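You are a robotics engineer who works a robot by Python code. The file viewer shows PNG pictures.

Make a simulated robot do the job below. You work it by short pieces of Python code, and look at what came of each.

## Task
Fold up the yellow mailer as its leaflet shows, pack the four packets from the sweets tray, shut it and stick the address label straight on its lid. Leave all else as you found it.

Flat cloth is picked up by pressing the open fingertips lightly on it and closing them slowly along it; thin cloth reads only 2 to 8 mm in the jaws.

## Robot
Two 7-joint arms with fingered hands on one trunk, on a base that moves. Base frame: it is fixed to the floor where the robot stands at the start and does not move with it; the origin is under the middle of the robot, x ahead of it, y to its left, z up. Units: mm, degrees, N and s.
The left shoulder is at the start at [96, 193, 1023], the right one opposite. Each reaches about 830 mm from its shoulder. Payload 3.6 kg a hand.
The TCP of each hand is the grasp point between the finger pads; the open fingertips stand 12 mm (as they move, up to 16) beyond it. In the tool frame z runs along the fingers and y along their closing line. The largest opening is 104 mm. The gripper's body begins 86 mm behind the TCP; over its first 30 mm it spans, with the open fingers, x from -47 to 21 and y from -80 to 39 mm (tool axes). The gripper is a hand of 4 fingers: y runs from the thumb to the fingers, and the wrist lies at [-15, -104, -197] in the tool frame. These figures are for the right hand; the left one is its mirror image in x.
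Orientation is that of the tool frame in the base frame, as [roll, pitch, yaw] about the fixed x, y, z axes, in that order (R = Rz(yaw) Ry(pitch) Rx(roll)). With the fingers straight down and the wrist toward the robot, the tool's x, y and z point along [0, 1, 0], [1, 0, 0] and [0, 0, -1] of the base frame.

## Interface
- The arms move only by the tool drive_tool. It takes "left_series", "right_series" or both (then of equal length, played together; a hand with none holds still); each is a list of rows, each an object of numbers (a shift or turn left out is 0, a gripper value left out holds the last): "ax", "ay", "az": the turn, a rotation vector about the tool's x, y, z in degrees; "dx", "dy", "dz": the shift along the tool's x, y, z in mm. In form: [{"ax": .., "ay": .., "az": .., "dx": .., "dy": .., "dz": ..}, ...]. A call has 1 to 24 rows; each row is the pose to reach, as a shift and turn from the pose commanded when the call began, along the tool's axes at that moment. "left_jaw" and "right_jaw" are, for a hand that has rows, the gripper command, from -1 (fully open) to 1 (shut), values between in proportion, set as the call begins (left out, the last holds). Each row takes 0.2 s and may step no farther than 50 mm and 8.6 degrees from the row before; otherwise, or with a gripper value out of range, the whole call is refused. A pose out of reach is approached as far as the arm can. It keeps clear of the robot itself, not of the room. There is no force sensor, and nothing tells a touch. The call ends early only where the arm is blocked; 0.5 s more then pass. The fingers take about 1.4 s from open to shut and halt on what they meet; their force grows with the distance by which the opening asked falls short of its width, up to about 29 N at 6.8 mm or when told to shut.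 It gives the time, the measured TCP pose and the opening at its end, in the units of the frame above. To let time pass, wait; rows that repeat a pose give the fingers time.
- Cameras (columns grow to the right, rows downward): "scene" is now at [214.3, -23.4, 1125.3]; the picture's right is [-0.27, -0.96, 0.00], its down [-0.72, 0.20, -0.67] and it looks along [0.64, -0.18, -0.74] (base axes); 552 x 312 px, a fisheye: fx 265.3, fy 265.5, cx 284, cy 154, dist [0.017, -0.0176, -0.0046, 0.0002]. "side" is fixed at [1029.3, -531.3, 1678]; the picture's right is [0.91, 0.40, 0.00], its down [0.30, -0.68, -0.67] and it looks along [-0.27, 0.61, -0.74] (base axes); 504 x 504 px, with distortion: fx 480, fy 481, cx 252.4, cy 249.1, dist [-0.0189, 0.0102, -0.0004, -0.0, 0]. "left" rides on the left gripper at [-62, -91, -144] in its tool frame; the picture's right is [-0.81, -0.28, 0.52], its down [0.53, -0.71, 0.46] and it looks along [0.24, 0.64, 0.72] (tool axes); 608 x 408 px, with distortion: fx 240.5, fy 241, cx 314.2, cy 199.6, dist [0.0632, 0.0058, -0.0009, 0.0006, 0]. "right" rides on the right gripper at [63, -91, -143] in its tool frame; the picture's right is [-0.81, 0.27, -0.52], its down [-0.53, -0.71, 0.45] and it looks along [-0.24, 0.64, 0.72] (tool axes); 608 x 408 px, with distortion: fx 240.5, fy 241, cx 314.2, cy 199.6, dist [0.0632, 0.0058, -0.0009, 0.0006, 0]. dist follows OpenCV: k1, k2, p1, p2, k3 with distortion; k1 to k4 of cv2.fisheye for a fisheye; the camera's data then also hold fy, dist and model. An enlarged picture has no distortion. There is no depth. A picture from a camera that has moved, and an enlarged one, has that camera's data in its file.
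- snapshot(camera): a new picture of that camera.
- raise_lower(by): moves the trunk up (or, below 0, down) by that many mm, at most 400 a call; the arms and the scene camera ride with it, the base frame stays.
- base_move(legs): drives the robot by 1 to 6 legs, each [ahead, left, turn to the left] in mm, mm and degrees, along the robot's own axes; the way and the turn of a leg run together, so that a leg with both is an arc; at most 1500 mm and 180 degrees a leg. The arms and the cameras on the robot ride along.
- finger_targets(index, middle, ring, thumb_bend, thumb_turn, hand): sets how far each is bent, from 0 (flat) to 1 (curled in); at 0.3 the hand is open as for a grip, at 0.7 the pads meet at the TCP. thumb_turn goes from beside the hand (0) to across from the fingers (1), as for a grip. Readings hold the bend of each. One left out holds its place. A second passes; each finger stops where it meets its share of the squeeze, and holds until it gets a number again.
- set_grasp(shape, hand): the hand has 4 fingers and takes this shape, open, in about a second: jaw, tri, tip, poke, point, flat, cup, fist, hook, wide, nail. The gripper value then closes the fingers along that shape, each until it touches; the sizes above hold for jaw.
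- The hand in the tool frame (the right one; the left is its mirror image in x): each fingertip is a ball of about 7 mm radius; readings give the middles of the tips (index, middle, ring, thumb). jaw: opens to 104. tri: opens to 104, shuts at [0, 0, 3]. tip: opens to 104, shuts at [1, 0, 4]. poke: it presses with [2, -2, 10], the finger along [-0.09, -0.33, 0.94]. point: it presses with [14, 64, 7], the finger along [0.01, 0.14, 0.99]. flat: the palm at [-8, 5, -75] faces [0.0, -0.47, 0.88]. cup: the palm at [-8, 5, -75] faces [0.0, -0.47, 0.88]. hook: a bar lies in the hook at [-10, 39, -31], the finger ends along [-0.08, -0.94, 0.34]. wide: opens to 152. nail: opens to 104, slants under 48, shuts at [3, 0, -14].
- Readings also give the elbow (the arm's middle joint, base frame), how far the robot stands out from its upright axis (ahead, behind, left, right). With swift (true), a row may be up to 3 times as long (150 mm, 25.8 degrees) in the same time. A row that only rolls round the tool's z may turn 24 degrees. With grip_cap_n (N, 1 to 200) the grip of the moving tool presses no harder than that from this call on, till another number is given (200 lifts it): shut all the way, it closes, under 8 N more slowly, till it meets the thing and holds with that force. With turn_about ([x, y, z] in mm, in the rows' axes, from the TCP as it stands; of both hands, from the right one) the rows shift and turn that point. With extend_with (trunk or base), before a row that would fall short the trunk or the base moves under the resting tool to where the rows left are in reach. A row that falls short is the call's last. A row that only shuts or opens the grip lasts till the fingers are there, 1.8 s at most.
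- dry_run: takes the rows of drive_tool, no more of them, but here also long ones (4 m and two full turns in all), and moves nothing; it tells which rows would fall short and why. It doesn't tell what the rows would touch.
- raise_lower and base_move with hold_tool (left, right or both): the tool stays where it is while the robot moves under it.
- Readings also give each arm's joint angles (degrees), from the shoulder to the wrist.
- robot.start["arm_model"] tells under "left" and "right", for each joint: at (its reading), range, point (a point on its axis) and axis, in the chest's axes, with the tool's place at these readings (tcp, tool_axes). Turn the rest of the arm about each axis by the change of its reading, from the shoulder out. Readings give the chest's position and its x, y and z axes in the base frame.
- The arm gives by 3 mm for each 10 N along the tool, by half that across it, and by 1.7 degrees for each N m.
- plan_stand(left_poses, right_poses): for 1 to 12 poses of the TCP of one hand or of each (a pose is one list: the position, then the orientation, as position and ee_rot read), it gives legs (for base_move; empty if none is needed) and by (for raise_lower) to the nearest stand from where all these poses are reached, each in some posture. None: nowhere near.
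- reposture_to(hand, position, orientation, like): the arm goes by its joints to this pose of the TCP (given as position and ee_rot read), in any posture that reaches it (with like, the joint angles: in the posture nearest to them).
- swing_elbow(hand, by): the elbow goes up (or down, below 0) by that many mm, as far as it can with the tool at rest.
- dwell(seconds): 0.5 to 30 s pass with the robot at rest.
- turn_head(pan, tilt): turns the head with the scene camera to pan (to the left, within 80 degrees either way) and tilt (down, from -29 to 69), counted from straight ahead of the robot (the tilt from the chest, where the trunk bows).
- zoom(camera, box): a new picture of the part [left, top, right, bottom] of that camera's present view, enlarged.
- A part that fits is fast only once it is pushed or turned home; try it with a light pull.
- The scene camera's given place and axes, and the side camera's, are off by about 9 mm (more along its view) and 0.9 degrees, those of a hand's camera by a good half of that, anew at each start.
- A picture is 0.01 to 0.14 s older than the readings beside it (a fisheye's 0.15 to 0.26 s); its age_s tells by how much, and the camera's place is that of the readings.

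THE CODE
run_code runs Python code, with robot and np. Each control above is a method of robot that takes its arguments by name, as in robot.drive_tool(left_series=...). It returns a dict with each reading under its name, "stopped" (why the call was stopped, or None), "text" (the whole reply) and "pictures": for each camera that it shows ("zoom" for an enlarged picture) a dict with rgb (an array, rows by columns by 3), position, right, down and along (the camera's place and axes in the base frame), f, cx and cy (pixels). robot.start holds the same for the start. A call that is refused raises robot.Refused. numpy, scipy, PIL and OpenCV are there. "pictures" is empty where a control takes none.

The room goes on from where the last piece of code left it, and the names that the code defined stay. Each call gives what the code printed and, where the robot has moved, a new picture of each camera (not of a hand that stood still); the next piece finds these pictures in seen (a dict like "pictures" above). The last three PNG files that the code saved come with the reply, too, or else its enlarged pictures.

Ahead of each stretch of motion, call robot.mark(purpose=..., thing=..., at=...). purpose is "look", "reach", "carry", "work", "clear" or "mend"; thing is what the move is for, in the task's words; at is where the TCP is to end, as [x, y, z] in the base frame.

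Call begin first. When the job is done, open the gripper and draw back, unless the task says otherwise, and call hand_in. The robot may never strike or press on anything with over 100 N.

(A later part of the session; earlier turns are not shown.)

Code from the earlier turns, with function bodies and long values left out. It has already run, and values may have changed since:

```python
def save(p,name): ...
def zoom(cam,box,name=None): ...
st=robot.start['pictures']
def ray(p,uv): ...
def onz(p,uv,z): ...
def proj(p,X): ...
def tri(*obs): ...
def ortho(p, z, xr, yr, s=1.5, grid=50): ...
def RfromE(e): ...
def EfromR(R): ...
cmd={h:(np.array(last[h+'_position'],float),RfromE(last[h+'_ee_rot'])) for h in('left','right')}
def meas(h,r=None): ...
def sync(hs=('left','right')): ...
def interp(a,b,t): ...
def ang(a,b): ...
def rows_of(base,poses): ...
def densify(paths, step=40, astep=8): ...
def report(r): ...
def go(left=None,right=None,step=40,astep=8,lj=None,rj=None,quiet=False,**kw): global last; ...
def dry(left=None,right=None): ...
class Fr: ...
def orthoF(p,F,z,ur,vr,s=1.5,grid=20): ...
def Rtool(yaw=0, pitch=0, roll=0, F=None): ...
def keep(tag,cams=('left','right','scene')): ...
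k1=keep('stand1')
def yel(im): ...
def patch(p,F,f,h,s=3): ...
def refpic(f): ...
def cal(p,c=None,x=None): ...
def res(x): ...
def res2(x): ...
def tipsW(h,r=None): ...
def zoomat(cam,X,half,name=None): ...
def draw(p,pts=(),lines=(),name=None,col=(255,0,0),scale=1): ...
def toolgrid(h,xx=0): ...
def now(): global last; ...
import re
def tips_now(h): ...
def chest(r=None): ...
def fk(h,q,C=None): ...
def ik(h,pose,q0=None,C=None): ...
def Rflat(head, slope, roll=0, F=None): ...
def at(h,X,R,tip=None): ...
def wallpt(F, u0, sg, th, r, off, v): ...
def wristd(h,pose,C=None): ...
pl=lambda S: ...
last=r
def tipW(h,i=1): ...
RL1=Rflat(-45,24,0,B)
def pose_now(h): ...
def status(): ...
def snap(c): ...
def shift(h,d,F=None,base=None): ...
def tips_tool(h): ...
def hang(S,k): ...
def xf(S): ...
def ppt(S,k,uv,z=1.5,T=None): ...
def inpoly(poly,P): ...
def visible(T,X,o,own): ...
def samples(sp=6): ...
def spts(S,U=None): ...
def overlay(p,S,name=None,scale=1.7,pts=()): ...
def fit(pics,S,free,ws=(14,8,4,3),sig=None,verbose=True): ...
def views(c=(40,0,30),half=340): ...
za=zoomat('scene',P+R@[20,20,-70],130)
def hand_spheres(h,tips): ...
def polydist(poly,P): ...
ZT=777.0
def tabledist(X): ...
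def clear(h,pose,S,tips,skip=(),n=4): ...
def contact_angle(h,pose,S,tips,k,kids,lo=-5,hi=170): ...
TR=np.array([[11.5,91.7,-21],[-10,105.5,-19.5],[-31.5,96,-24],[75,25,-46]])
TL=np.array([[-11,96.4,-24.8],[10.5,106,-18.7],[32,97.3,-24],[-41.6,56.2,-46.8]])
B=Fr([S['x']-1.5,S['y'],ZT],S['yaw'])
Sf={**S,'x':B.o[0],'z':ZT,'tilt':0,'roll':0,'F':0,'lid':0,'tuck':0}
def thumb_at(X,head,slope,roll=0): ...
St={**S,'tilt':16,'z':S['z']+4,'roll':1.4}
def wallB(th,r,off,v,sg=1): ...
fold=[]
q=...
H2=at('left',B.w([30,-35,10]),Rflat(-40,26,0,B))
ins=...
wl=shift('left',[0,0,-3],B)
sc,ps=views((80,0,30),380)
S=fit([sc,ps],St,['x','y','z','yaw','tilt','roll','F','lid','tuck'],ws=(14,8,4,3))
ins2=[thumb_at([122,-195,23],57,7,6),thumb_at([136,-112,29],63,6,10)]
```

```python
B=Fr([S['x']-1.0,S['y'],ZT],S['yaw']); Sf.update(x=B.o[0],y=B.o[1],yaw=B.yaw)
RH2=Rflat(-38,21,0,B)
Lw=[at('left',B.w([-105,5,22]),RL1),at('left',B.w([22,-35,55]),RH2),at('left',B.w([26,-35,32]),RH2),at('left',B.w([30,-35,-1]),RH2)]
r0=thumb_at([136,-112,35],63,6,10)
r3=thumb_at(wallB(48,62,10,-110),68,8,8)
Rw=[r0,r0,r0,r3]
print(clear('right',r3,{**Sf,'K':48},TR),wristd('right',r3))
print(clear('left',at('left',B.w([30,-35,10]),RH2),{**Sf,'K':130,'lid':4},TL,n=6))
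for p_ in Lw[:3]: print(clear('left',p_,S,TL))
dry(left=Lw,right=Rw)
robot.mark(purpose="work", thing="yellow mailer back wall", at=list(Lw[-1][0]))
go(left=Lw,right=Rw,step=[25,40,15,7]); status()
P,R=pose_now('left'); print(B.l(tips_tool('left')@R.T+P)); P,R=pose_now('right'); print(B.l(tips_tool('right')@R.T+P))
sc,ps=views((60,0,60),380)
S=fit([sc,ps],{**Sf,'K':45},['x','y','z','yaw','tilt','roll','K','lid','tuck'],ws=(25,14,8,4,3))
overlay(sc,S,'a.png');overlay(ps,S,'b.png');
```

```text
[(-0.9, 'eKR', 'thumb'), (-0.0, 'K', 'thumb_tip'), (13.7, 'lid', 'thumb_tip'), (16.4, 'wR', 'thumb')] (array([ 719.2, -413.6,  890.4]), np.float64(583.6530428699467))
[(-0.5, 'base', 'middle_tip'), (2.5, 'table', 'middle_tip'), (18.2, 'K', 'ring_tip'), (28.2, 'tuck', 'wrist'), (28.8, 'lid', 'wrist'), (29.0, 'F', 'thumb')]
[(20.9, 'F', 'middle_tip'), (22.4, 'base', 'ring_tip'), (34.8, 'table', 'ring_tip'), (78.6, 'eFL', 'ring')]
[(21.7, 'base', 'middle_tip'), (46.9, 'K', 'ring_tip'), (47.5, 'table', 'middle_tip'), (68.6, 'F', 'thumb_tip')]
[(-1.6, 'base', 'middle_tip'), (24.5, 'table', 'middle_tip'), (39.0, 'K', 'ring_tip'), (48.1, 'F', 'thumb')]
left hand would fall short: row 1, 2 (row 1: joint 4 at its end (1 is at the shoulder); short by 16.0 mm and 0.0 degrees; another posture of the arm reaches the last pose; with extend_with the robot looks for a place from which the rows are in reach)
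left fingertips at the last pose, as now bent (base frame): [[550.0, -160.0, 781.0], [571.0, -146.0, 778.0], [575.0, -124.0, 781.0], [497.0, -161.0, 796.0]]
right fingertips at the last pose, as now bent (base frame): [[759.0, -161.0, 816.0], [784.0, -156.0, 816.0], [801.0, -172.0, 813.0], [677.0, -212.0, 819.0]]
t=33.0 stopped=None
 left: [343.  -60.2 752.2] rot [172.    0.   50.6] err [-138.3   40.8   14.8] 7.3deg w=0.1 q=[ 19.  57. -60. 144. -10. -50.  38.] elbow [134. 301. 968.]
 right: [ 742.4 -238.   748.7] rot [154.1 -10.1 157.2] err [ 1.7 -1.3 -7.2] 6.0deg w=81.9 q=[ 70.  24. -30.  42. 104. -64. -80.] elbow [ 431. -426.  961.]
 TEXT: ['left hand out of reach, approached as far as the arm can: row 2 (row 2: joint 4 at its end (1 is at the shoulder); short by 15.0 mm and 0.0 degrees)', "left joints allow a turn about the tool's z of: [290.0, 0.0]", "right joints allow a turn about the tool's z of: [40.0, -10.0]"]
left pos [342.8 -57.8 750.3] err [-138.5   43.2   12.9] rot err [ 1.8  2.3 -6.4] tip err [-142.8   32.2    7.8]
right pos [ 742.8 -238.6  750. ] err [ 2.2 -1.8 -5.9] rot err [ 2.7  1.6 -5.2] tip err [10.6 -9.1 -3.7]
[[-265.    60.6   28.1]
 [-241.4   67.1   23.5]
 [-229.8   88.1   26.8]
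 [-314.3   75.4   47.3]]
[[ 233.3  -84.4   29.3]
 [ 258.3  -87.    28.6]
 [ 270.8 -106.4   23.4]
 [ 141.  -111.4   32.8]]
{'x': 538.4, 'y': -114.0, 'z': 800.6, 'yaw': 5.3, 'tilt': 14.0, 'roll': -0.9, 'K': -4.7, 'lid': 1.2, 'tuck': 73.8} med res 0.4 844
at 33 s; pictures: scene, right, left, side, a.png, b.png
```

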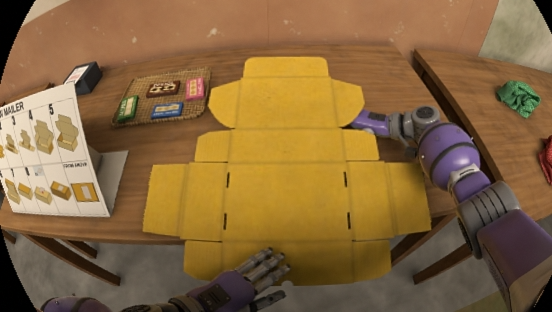

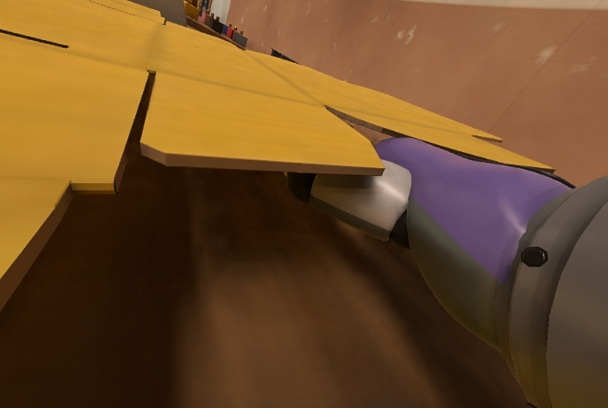

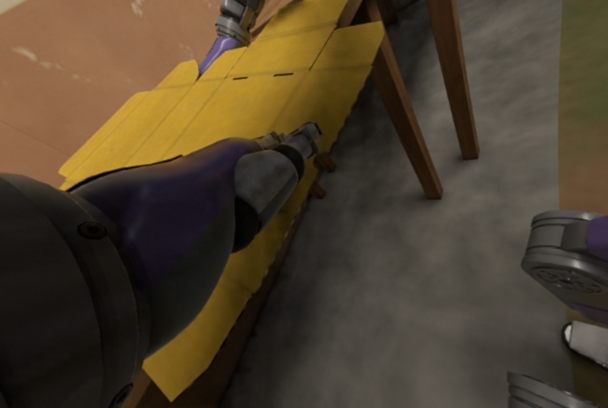

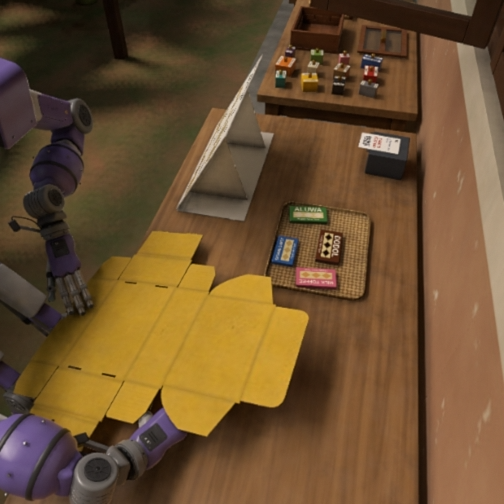

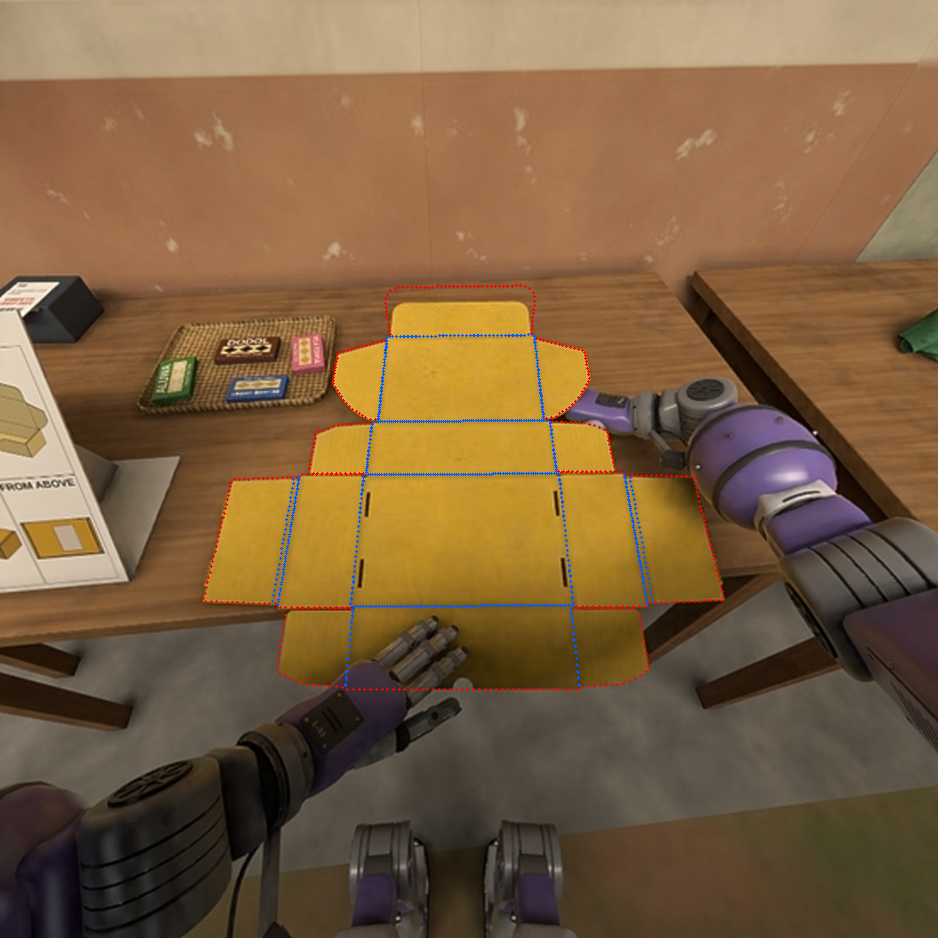

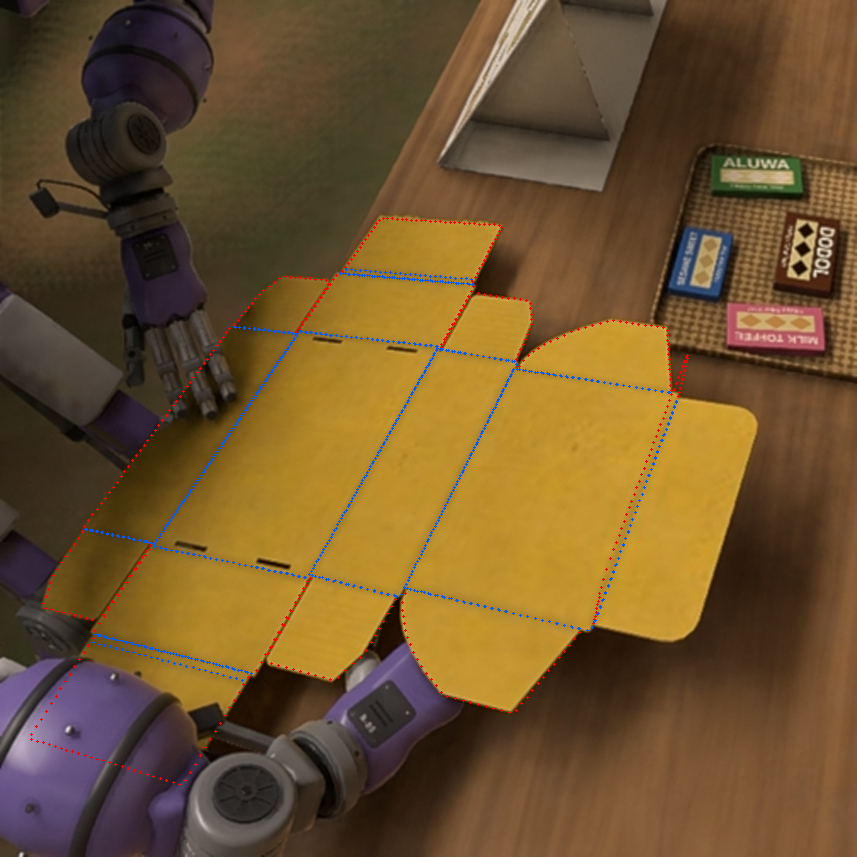

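```python
def _tips(h,**row):
    r=robot.dry_run(**{h+'_series':[row]}); return np.array(eval(re.search(r'fingertips at the last pose.*?: (\[\[.*?\]\])',r['text']).group(1)))
def cmd_now(h):
    T0=_tips(h,dx=0); cols=[(_tips(h,**{k:1500})-T0).mean(0)/1500 for k in('dx','dy','dz')]
    U,_,V=np.linalg.svd(np.stack(cols,1)); P=(T0+_tips(h,ax=180)+_tips(h,ay=180)+_tips(h,az=180)).mean(0)/4
    return P,U@V
def resync(hs=('left','right')):
    for h in hs: cmd[h]=cmd_now(h)
resync(); status(); print(cmd['right'][0]-r0[0])
def go(left=None,right=None,step=40,astep=8,lj=None,rj=None,quiet=False,force=False,**kw):
    global last
    paths={h:v for h,v in(('left',left),('right',right)) if v is not None}
    D=densify(paths,step,astep); n=len(next(iter(D.values())))
    if not force:
        sel=np.unique(np.linspace(0,n-1,min(n,24)).round().astype(int))
        t=robot.dry_run(**{h+'_series':rows_of(cmd[h],[D[h][i] for i in sel]) for h in D})['text']
        if 'every row is in reach' not in t: raise RuntimeError('not moved; rows %d: '%n+t)
    nch=int(np.ceil(n/24)); sz=int(np.ceil(n/nch))
    for i in range(0,n,sz):
        a={h+'_series':rows_of(cmd[h],D[h][i:i+sz]) for h in D}
        if i==0:
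            if lj is not None: a['left_jaw']=lj
            if rj is not None: a['right_jaw']=rj
        r=robot.drive_tool(**a,**kw); last=r
        for h in D: cmd[h]=D[h][i:i+sz][-1]
        if r['stopped'] or 'out of reach' in r['text'] or 'blocked' in r['text']:
            report(r); resync(list(D)); raise RuntimeError('ended early, resynced')
    if not quiet: report(r)
    return r
S.update(tuck=0); S=fit([sc,ps],S,['x','y','z','yaw','tilt','roll','K','lid','tuck','sL'],ws=(8,4,3))
Lw=[at('left',B.w([-60,-5,36]),Rflat(-42,21,0,B)),at('left',B.w([22,-35,56]),RH2),at('left',B.w([26,-35,38]),RH2),at('left',B.w([30,-35,-1]),RH2)]
for p_ in Lw[:3]: print(clear('left',p_,S,TL),wristd('left',p_)[1])
dry(left=Lw);
```

```text
left pos [342.8 -57.8 750.3] err [-1.8  2.9 -2. ] rot err [0.1 0.  0.3] tip err [-1.5  3.2 -2.2]
right pos [ 742.8 -238.6  750. ] err [1.5 1.1 1. ] rot err [-0.   0.3 -0. ] tip err [1.8 1.1 0.7]
[-1.5  1.3  1.5]
{'x': 538.1, 'y': -114.0, 'z': 799.8, 'yaw': 5.3, 'tilt': 13.9, 'roll': -1.1, 'K': -4.3, 'lid': 1.3, 'tuck': -1.2, 'sL': 1.0} med res 0.1 846
[(16.6, 'base', 'middle_tip'), (26.4, 'F', 'index_tip'), (28.5, 'table', 'middle_tip'), (82.3, 'eFL', 'palm')] 244.83574575724538
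[(15.8, 'base', 'middle_tip'), (43.9, 'K', 'ring_tip'), (48.5, 'table', 'middle_tip'), (63.7, 'F', 'thumb_tip')] 279.6715638496825
[(-2.7, 'base', 'middle_tip'), (30.5, 'table', 'middle_tip'), (37.6, 'K', 'ring_tip'), (48.5, 'F', 'thumb')] 294.934986209781
every row is in reach
left fingertips at the last pose, as now bent (base frame): [[550.0, -160.0, 779.0], [572.0, -146.0, 776.0], [575.0, -122.0, 778.0], [498.0, -160.0, 794.0]]
at 33 s; pictures: scene, side
```

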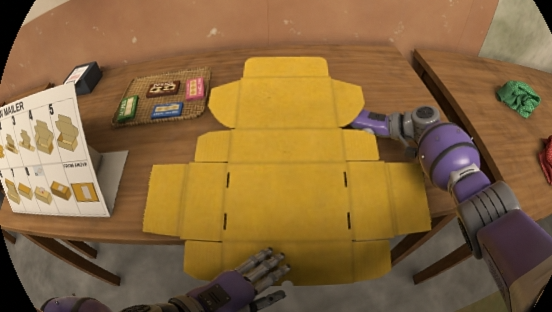

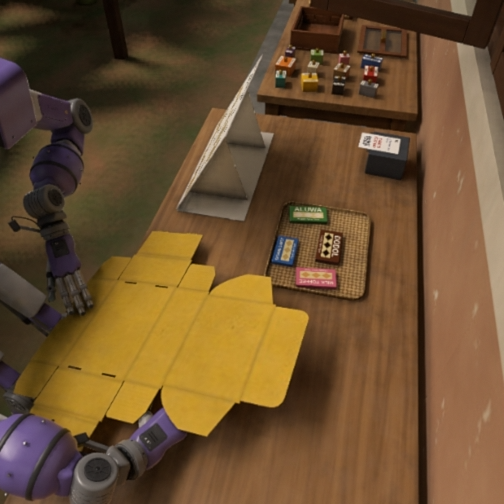

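```python
rc=cmd['right']
robot.mark(purpose="work", thing="yellow mailer back wall", at=list(Lw[-1][0]))
go(left=Lw,right=[rc,rc,rc,r3],step=[35,40,15,7]); status()
def tipsB(h):
    P,R=pose_now(h); return B.l(tips_tool(h)@R.T+P)
print(tipsB('left')); print(tipsB('right'))
sc,ps=views((60,0,60),380)
S=fit([sc,ps],{**Sf,'K':45},['x','y','z','yaw','tilt','roll','K','lid','tuck'],ws=(25,14,8,4,3),sig={'tuck':2,'lid':4})
overlay(sc,S,'a.png');overlay(ps,S,'b.png');
```

```text
t=36.0 stopped=None
 left: [ 483.1 -101.7  744.5] rot [166.2  -0.2  57.3] err [ 1.8 -0.7  7.1] 2.8deg w=0.1 q=[ 36.  39. -57. 127.   0. -52.  35.] elbow [209. 232. 910.]
 right: [ 740.9 -236.3  754.4] rot [155.7  -7.7 162.1] err [ 0.2  0.4 -1.5] 0.4deg w=81.2 q=[ 73.  24. -31.  40. 102. -68. -84.] elbow [ 443. -420.  970.]
 TEXT: ["left joints allow a turn about the tool's z of: [280.0, -80.0]", "right joints allow a turn about the tool's z of: [180.0, -10.0]"]
left pos [ 483.5 -100.7  742.8] err [2.2 0.3 5.4] rot err [-1.2 -2.6  0.3] tip err [ 0.6  1.6 10.4]
right pos [ 741.1 -237.9  753. ] err [ 0.4 -1.2 -2.9] rot err [ 0.5 -0.2 -0.1] tip err [ 0.3 -1.7 -2.1]
[[  8.8 -45.9  14.7]
 [ 29.8 -36.9  11.3]
 [ 35.  -12.2  11.9]
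 [-44.5 -41.   24.4]]
[[ 217.7  -68.2   36.8]
 [ 242.1  -65.5   36.9]
 [ 258.4  -84.    33.8]
 [ 120.4 -121.4   23. ]]
{'x': 537.2, 'y': -117.1, 'z': 779.0, 'yaw': 3.0, 'tilt': 0.6, 'roll': -0.1, 'K': 34.1, 'lid': -5.4, 'tuck': 47.4} med res 0.42 809
at 37 s; pictures: scene, right, left, side, a.png, b.png
```

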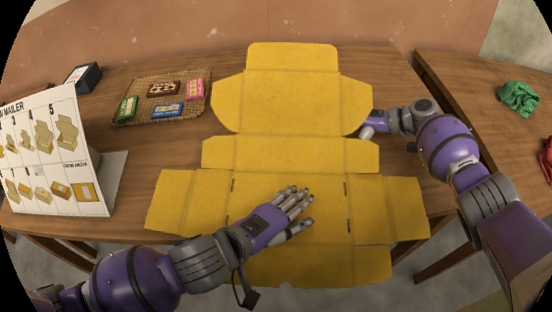

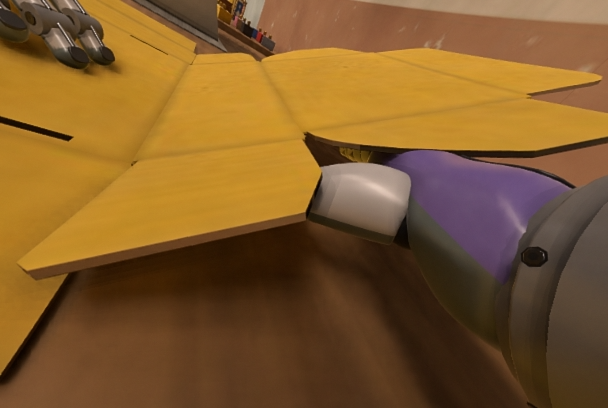

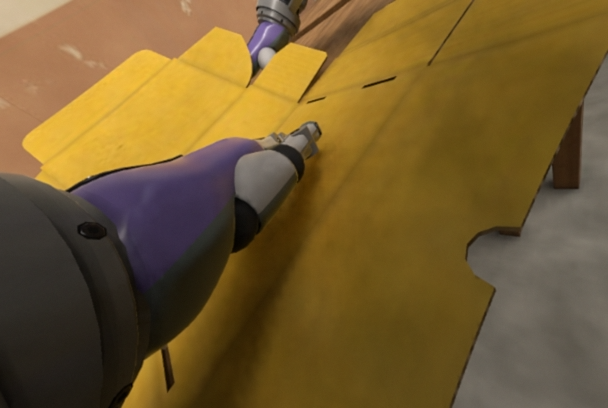

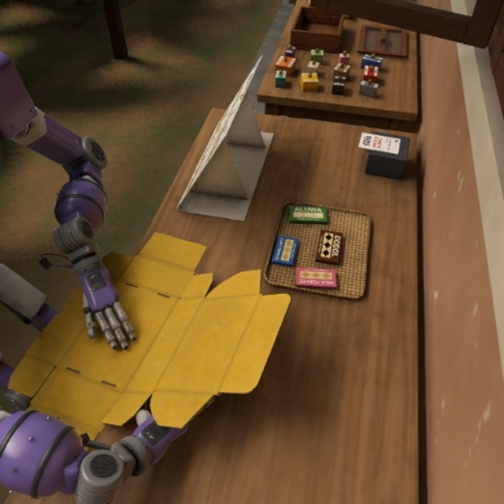

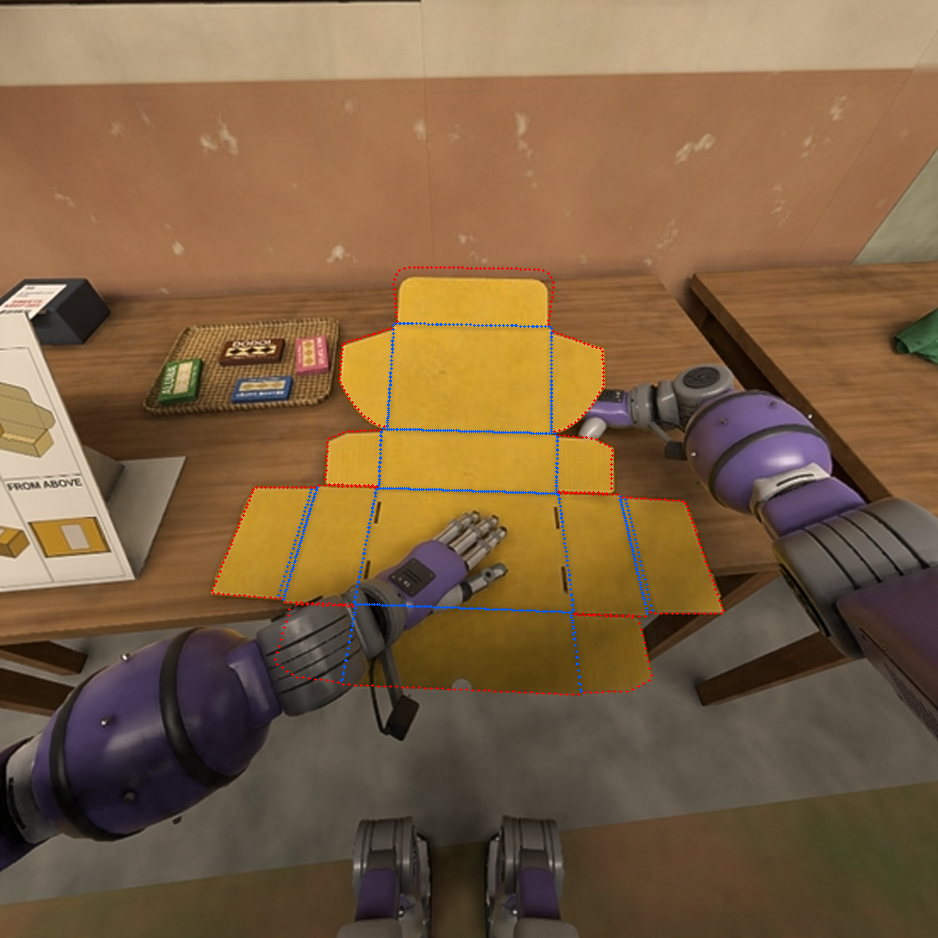

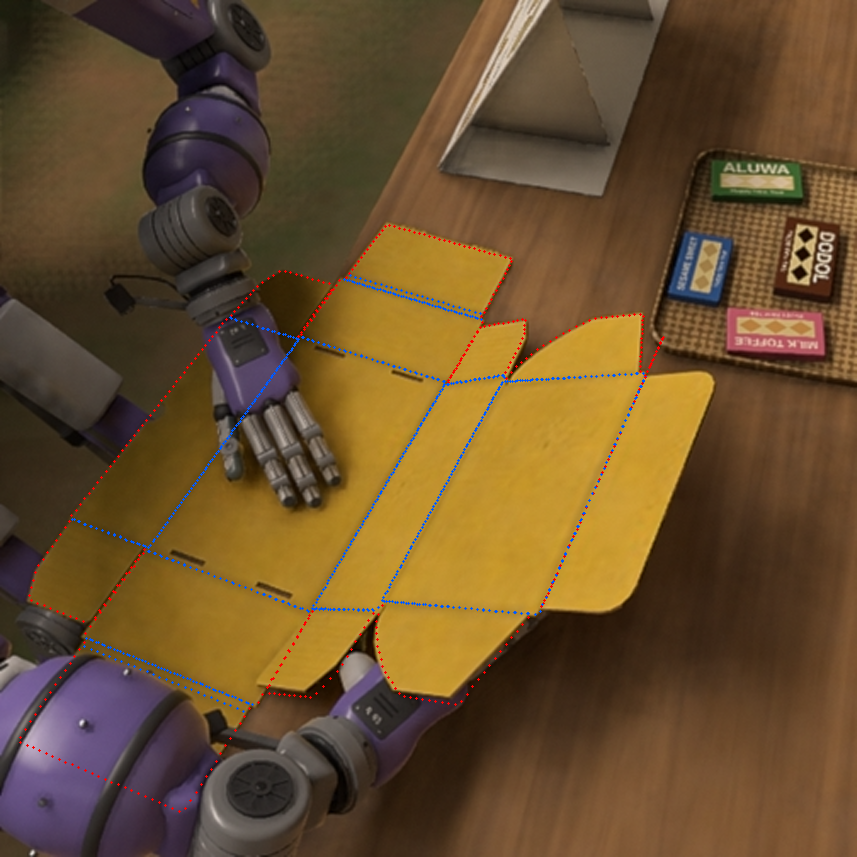

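```python
S.update(tuck=0,F=0)
S=fit([sc,ps],S,['x','y','z','yaw','K','lid','wR','eKR'],ws=(8,4,3))
def setB():
    global B
    B=Fr([S['x'],S['y'],ZT],S['yaw'])
setB(); S.update(tilt=0,roll=0)
fold=[]
for th,hd,sl,v,ro in((60,74,10,-100,6),(72,80,12,-100,4),(84,86,14,-100,0),(95,88,15,-100,0)):
    p_=thumb_at(wallB(th,62,10,v),hd,sl,ro); fold.append(p_)
    print(th,clear('right',p_,{**S,'K':th,'wR':0,'eKR':0,'z':ZT},TR),round(wristd('right',p_)[1]))
robot.mark(purpose="work", thing="yellow mailer back wall", at=list(fold[-1][0]))
go(right=fold,step=10,astep=4); status(); print(tipsB('right'))
sc,ps=views((40,0,110),380)
S=fit([sc,ps],{**S,'K':85,'lid':0,'wR':0,'eKR':0},['x','y','yaw','K'],ws=(25,14,8))
S=fit([sc,ps],S,['x','y','z','yaw','tilt','roll','K','lid','wR','eKR'],ws=(8,4,3))
overlay(sc,S,'a.png');overlay(ps,S,'b.png');
```

```text
{'x': 536.8, 'y': -117.2, 'z': 778.4, 'yaw': 3.1, 'K': 31.9, 'lid': -1.5, 'wR': 6.9, 'eKR': 9.1} med res 0.22 800
60 [(0.0, 'K', 'thumb_tip'), (1.0, 'eKR', 'thumb'), (11.7, 'lid', 'thumb'), (13.9, 'wR', 'thumb')] 572
72 [(-0.0, 'K', 'thumb_tip'), (3.4, 'eKR', 'thumb'), (12.1, 'lid', 'thumb'), (14.1, 'wR', 'thumb')] 570
84 [(0.0, 'K', 'thumb_tip'), (6.2, 'eKR', 'thumb'), (13.4, 'lid', 'thumb'), (15.3, 'wR', 'thumb')] 565
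95 [(-0.0, 'K', 'thumb_tip'), (7.6, 'eKR', 'thumb'), (13.7, 'lid', 'thumb_tip'), (17.0, 'wR', 'thumb')] 557
t=39.1 stopped=None
 left: [ 481.7 -103.8  743.4] rot [166.5  -0.2  56.5] err [ 0.4 -2.8  6. ] 2.6deg w=0.1 q=[ 37.  39. -58. 127.   1. -51.  34.] elbow [209. 233. 909.]
 right: [ 703.9 -220.5  789.3] rot [ 162.9    0.7 -178.6] err [ 0.8  1.  -0.5] 0.8deg w=91.8 q=[ 74.  27. -37.  56.  97. -77. -83.] elbow [ 439. -436.  982.]
 TEXT: ["right joints allow a turn about the tool's z of: [230.0, -30.0]"]
left pos [ 480.9 -101.6  742.1] err [-0.4 -0.6  4.7] rot err [-1.1 -2.3 -0.7] tip err [-2.5 -0.8  9.1]
right pos [ 705.4 -220.4  790.6] err [2.3 1.1 0.7] rot err [ 0.  -0.4  0.3] tip err [1.4 1.1 0.9]
[[ 153.4  -28.1   60.7]
 [ 174.9  -17.1   62.9]
 [ 196.4  -27.1   64. ]
 [  92.3 -114.2   44.3]]
{'x': 532.5, 'y': -110.1, 'yaw': -3.4, 'K': 64.6} med res 0.91 986
{'x': 532.4, 'y': -110.1, 'z': 777.4, 'yaw': -3.3, 'tilt': -0.8, 'roll': -0.4, 'K': 66.3, 'lid': -1.7, 'wR': -2.6, 'eKR': 2.1} med res 0.53 983
at 39 s; pictures: scene, right, side, a.png, b.png
```

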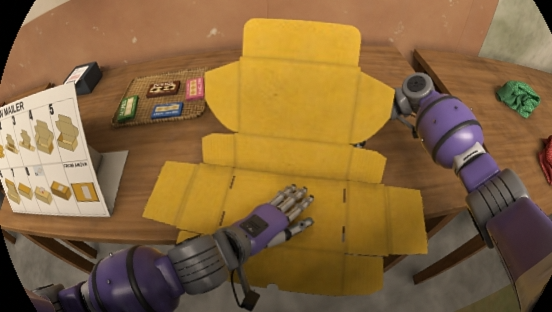

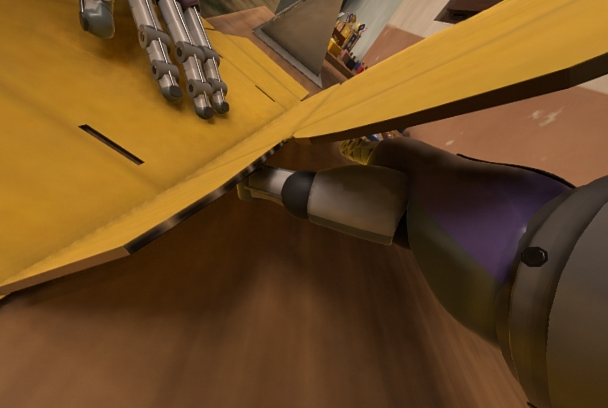

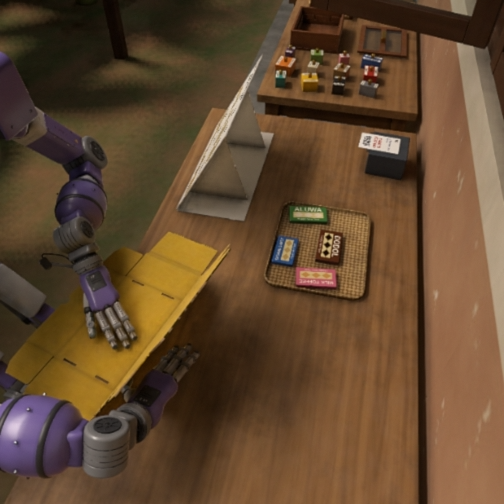

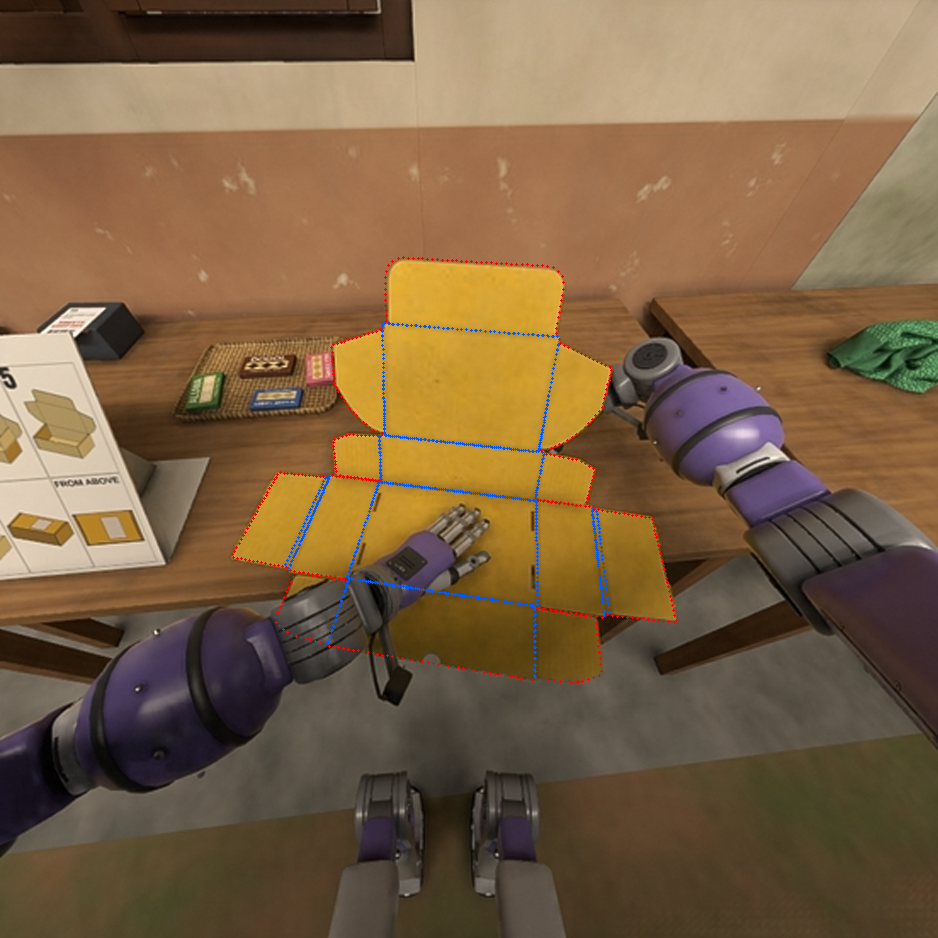

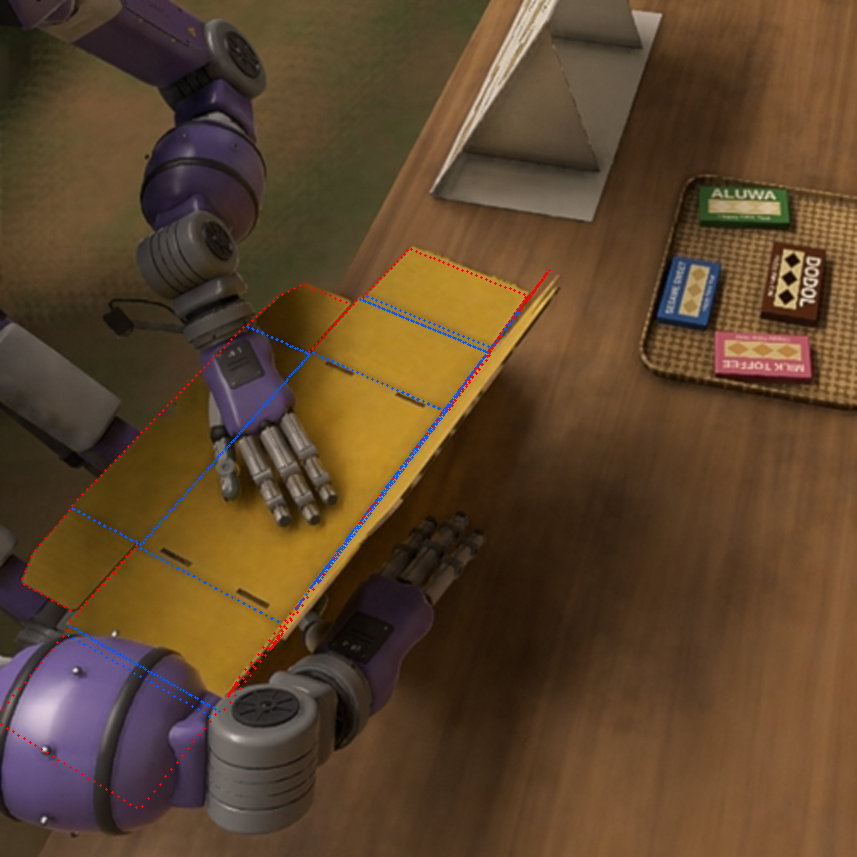

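```python
S.update(tilt=0,roll=0,z=ZT,wR=0,eKR=0); setB()
pa=thumb_at(wallB(45,85,14,-95),82,10,0)
pb=thumb_at(wallB(45,135,16,-40),86,8,0)
for p_ in(pa,pb):
    print(clear('right',p_,{**S,'K':45},TR),clear('right',p_,{**S,'K':35},TR,n=2),round(wristd('right',p_)[1]))
for th in(70,90,110,125):
    p_=thumb_at(wallB(th,135,10,-25),93,8,0); print(th,clear('right',p_,{**S,'K':th,'lid':0},TR),round(wristd('right',p_)[1]))
dry(right=[pa,pb]);
```

```text
[(3.9, 'lid', 'thumb_tip'), (4.1, 'K', 'thumb_tip'), (5.3, 'wR', 'flange'), (9.6, 'eKR', 'thumb')] [(-18.5, 'wR', 'palm'), (-10.8, 'lid', 'thumb')] 581
[(-3.5, 'wR', 'cam'), (4.5, 'lid', 'thumb_tip'), (26.4, 'tuck', 'flange'), (43.9, 'K', 'thumb_tip')] [(-28.7, 'wR', 'flange'), (-16.8, 'lid', 'palm')] 614
70 [(-8.5, 'wR', 'cam'), (0.0, 'lid', 'thumb_tip'), (42.5, 'K', 'thumb_tip'), (56.9, 'tuck', 'flange')] 575
90 [(-0.0, 'lid', 'thumb_tip'), (9.4, 'wR', 'cam'), (42.5, 'K', 'thumb_tip'), (75.4, 'tuck', 'cam')] 528
110 [(0.0, 'lid', 'thumb_tip'), (23.4, 'wR', 'cam'), (41.7, 'K', 'thumb'), (70.5, 'eKR', 'thumb')] 486
125 [(0.0, 'lid', 'thumb_tip'), (31.2, 'wR', 'cam'), (39.0, 'K', 'thumb'), (64.2, 'eKR', 'thumb')] 461
right hand would fall short: row 2 (row 2: the arm is stretched; short by 24.0 mm and 1.0 degrees; the last pose is in reach with the trunk moved by -150.0 mm; with extend_with the robot looks for a place from which the rows are in reach)
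right fingertips at the last pose, as now bent (base frame): [[790.0, -96.0, 868.0], [813.0, -87.0, 871.0], [834.0, -100.0, 871.0], [721.0, -173.0, 841.0]]
at 39 s; pictures: scene, side
```

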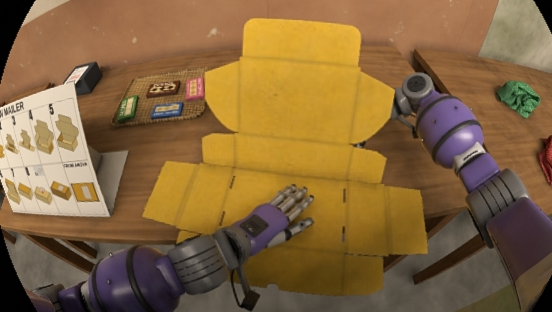

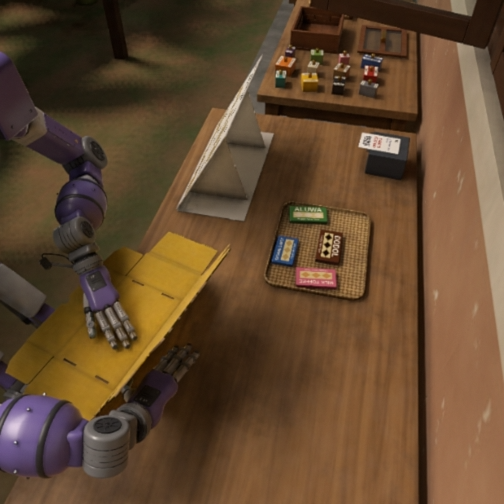

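```python
fold=[]
for th,r_,hd,sl,v,ro in((58,72,86,12,-80,6),(62,82,90,12,-25,8),(75,100,93,12,-15,8),(92,118,94,11,-15,6)):
    p_=thumb_at(wallB(th,r_,10,v),hd,sl,ro); fold.append(p_)
    print(th,clear('right',p_,{**S,'K':th,'lid':0},TR),round(wristd('right',p_)[1]))
robot.mark(purpose="work", thing="yellow mailer back wall", at=list(fold[-1][0]))
go(right=fold,step=12,astep=4); status(); print(tipsB('right'))
sc,ps=views((20,0,130),380)
S=fit([sc,ps],{**S,'K':85,'lid':0},['x','y','yaw','K'],ws=(25,14,8))
S=fit([sc,ps],S,['x','y','z','yaw','tilt','roll','K','lid'],ws=(8,4,3))
overlay(sc,S,'a.png');overlay(ps,S,'b.png');
```

```text
58 [(-0.0, 'K', 'thumb_tip'), (5.1, 'lid', 'thumb'), (10.0, 'wR', 'thumb'), (13.4, 'eKR', 'thumb')] 574
62 [(-18.9, 'wR', 'cam'), (-0.0, 'K', 'thumb_tip'), (0.1, 'lid', 'thumb_tip'), (36.9, 'eKR', 'cam')] 585
75 [(-3.2, 'wR', 'cam'), (0.0, 'lid', 'thumb_tip'), (9.3, 'K', 'thumb_tip'), (59.5, 'eKR', 'cam')] 574
92 [(-0.0, 'lid', 'thumb_tip'), (15.9, 'wR', 'cam'), (25.9, 'K', 'thumb_tip'), (74.1, 'eKR', 'thumb')] 539
t=42.7 stopped=None
 left: [ 484.4 -100.9  743.9] rot [166.3  -0.1  57.9] err [3.1 0.1 6.5] 2.8deg w=0.1 q=[ 36.  39. -57. 126.   0. -52.  35.] elbow [208. 233. 908.]
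 right: [ 684.4 -137.7  839.3] rot [ 157.1   -5.9 -179.8] err [-3.4 -0.2  1.8] 2.0deg w=93.4 q=[ 75.  23. -38.  64.  98. -74. -68.] elbow [ 450. -416.  975.]
 TEXT: ["right joints allow a turn about the tool's z of: [210.0, -40.0]"]
left pos [484.3 -99.7 742.7] err [3.  1.4 5.3] rot err [-1.4 -2.4  0.7] tip err [ 1.9  3.4 10.1]
right pos [ 686.6 -138.6  837.2] err [-1.2 -1.2 -0.2] rot err [1.9 0.1 0.6] tip err [-2.1 -2.9  2.8]
[[144.5  58.3 117.4]
 [165.7  71.8 117.8]
 [188.3  63.3 115.4]
 [ 88.7 -34.3 104.6]]
{'x': 528.6, 'y': -106.8, 'yaw': 4.0, 'K': 94.6} med res 0.95 853
{'x': 527.9, 'y': -107.0, 'z': 776.7, 'yaw': 4.4, 'tilt': -1.1, 'roll': -0.1, 'K': 90.8, 'lid': 7.0} med res 0.5 815
at 43 s; pictures: scene, right, side, a.png, b.png
```

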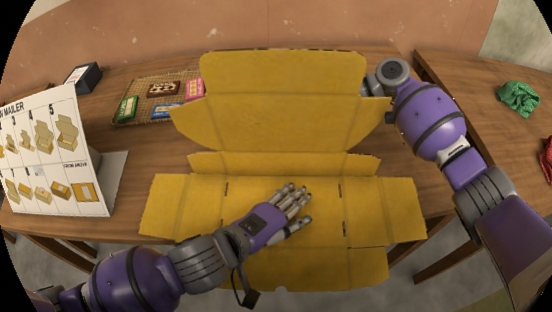

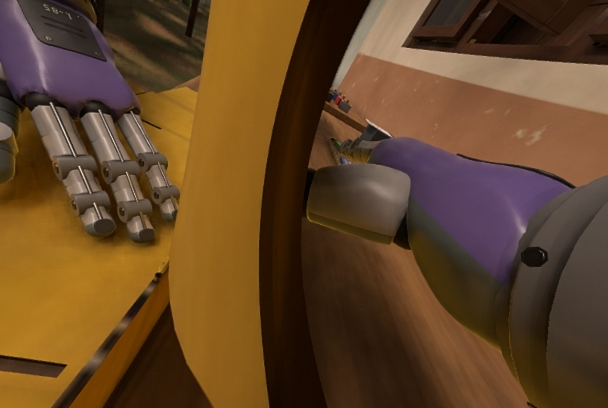

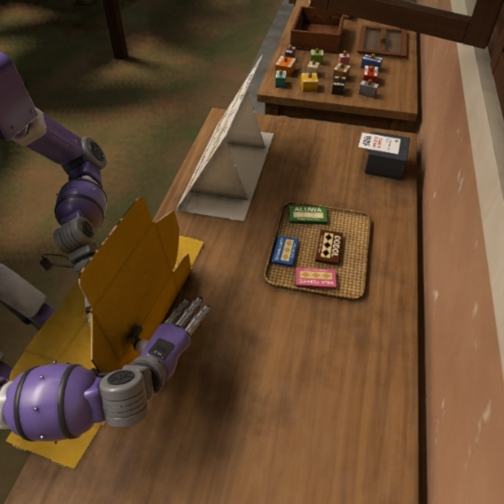

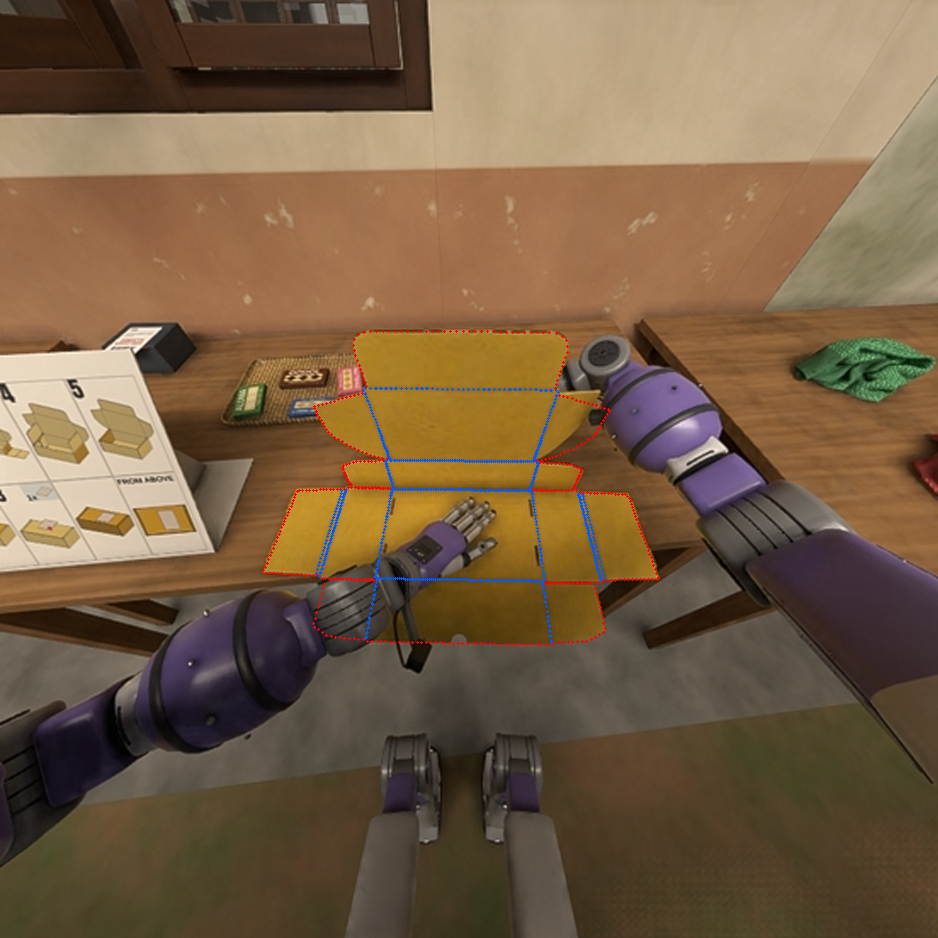

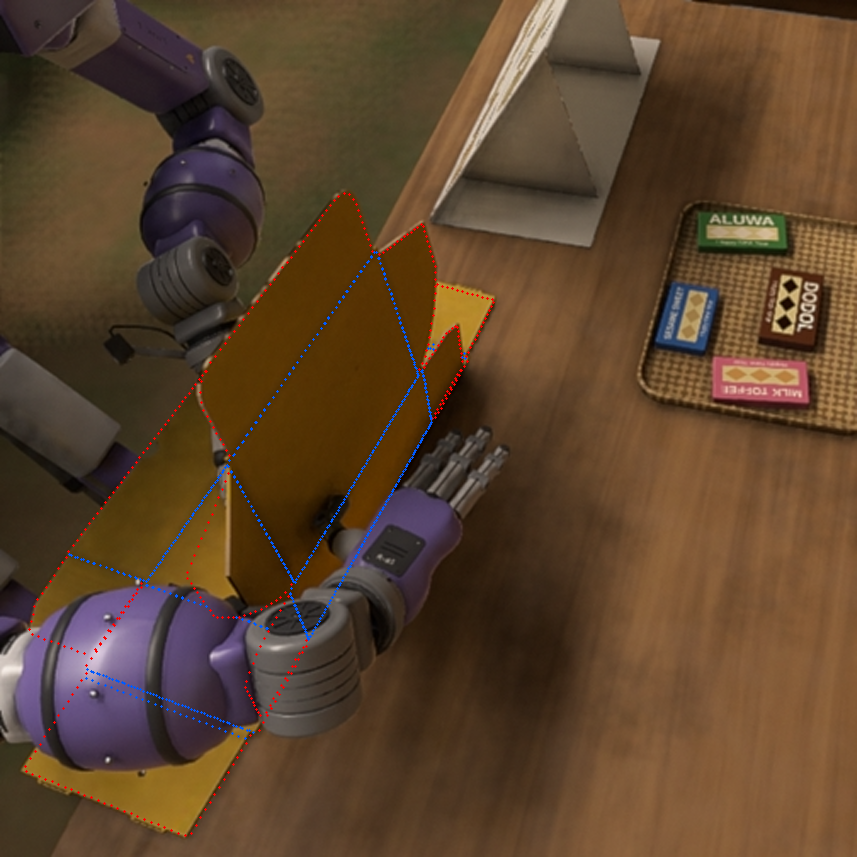

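```python
setB()
X=B.w([70,-170,150])
za=zoomat('scene',X,130); zb=zoomat('side',X,130)
S=fit([sc,ps,za,zb],{**S,'wR':-30},['wR','lid','K'],ws=(14,8,4,3))
overlay(za,S,'a.png');overlay(zb,S,'b.png');
P,R=pose_now('right'); print(B.l(P+R@[63,-100,-155]), B.l(P+R@[-15,-60,-140]),clear('right',(P,R),S,tips_tool('right'),n=5))
```

```text
{'wR': -24.4, 'lid': 5.9, 'K': 91.5} med res 0.5 1050
[  93.8 -192.1  170.2] [ 174.3 -154.9  163.7] [(-11.9, 'wR', 'cam'), (-0.9, 'lid', 'thumb_tip'), (12.5, 'K', 'thumb_tip'), (55.0, 'eKR', 'thumb'), (90.5, 'tuck', 'cam')]
at 43 s; pictures: scene, side, a.png, b.png
```

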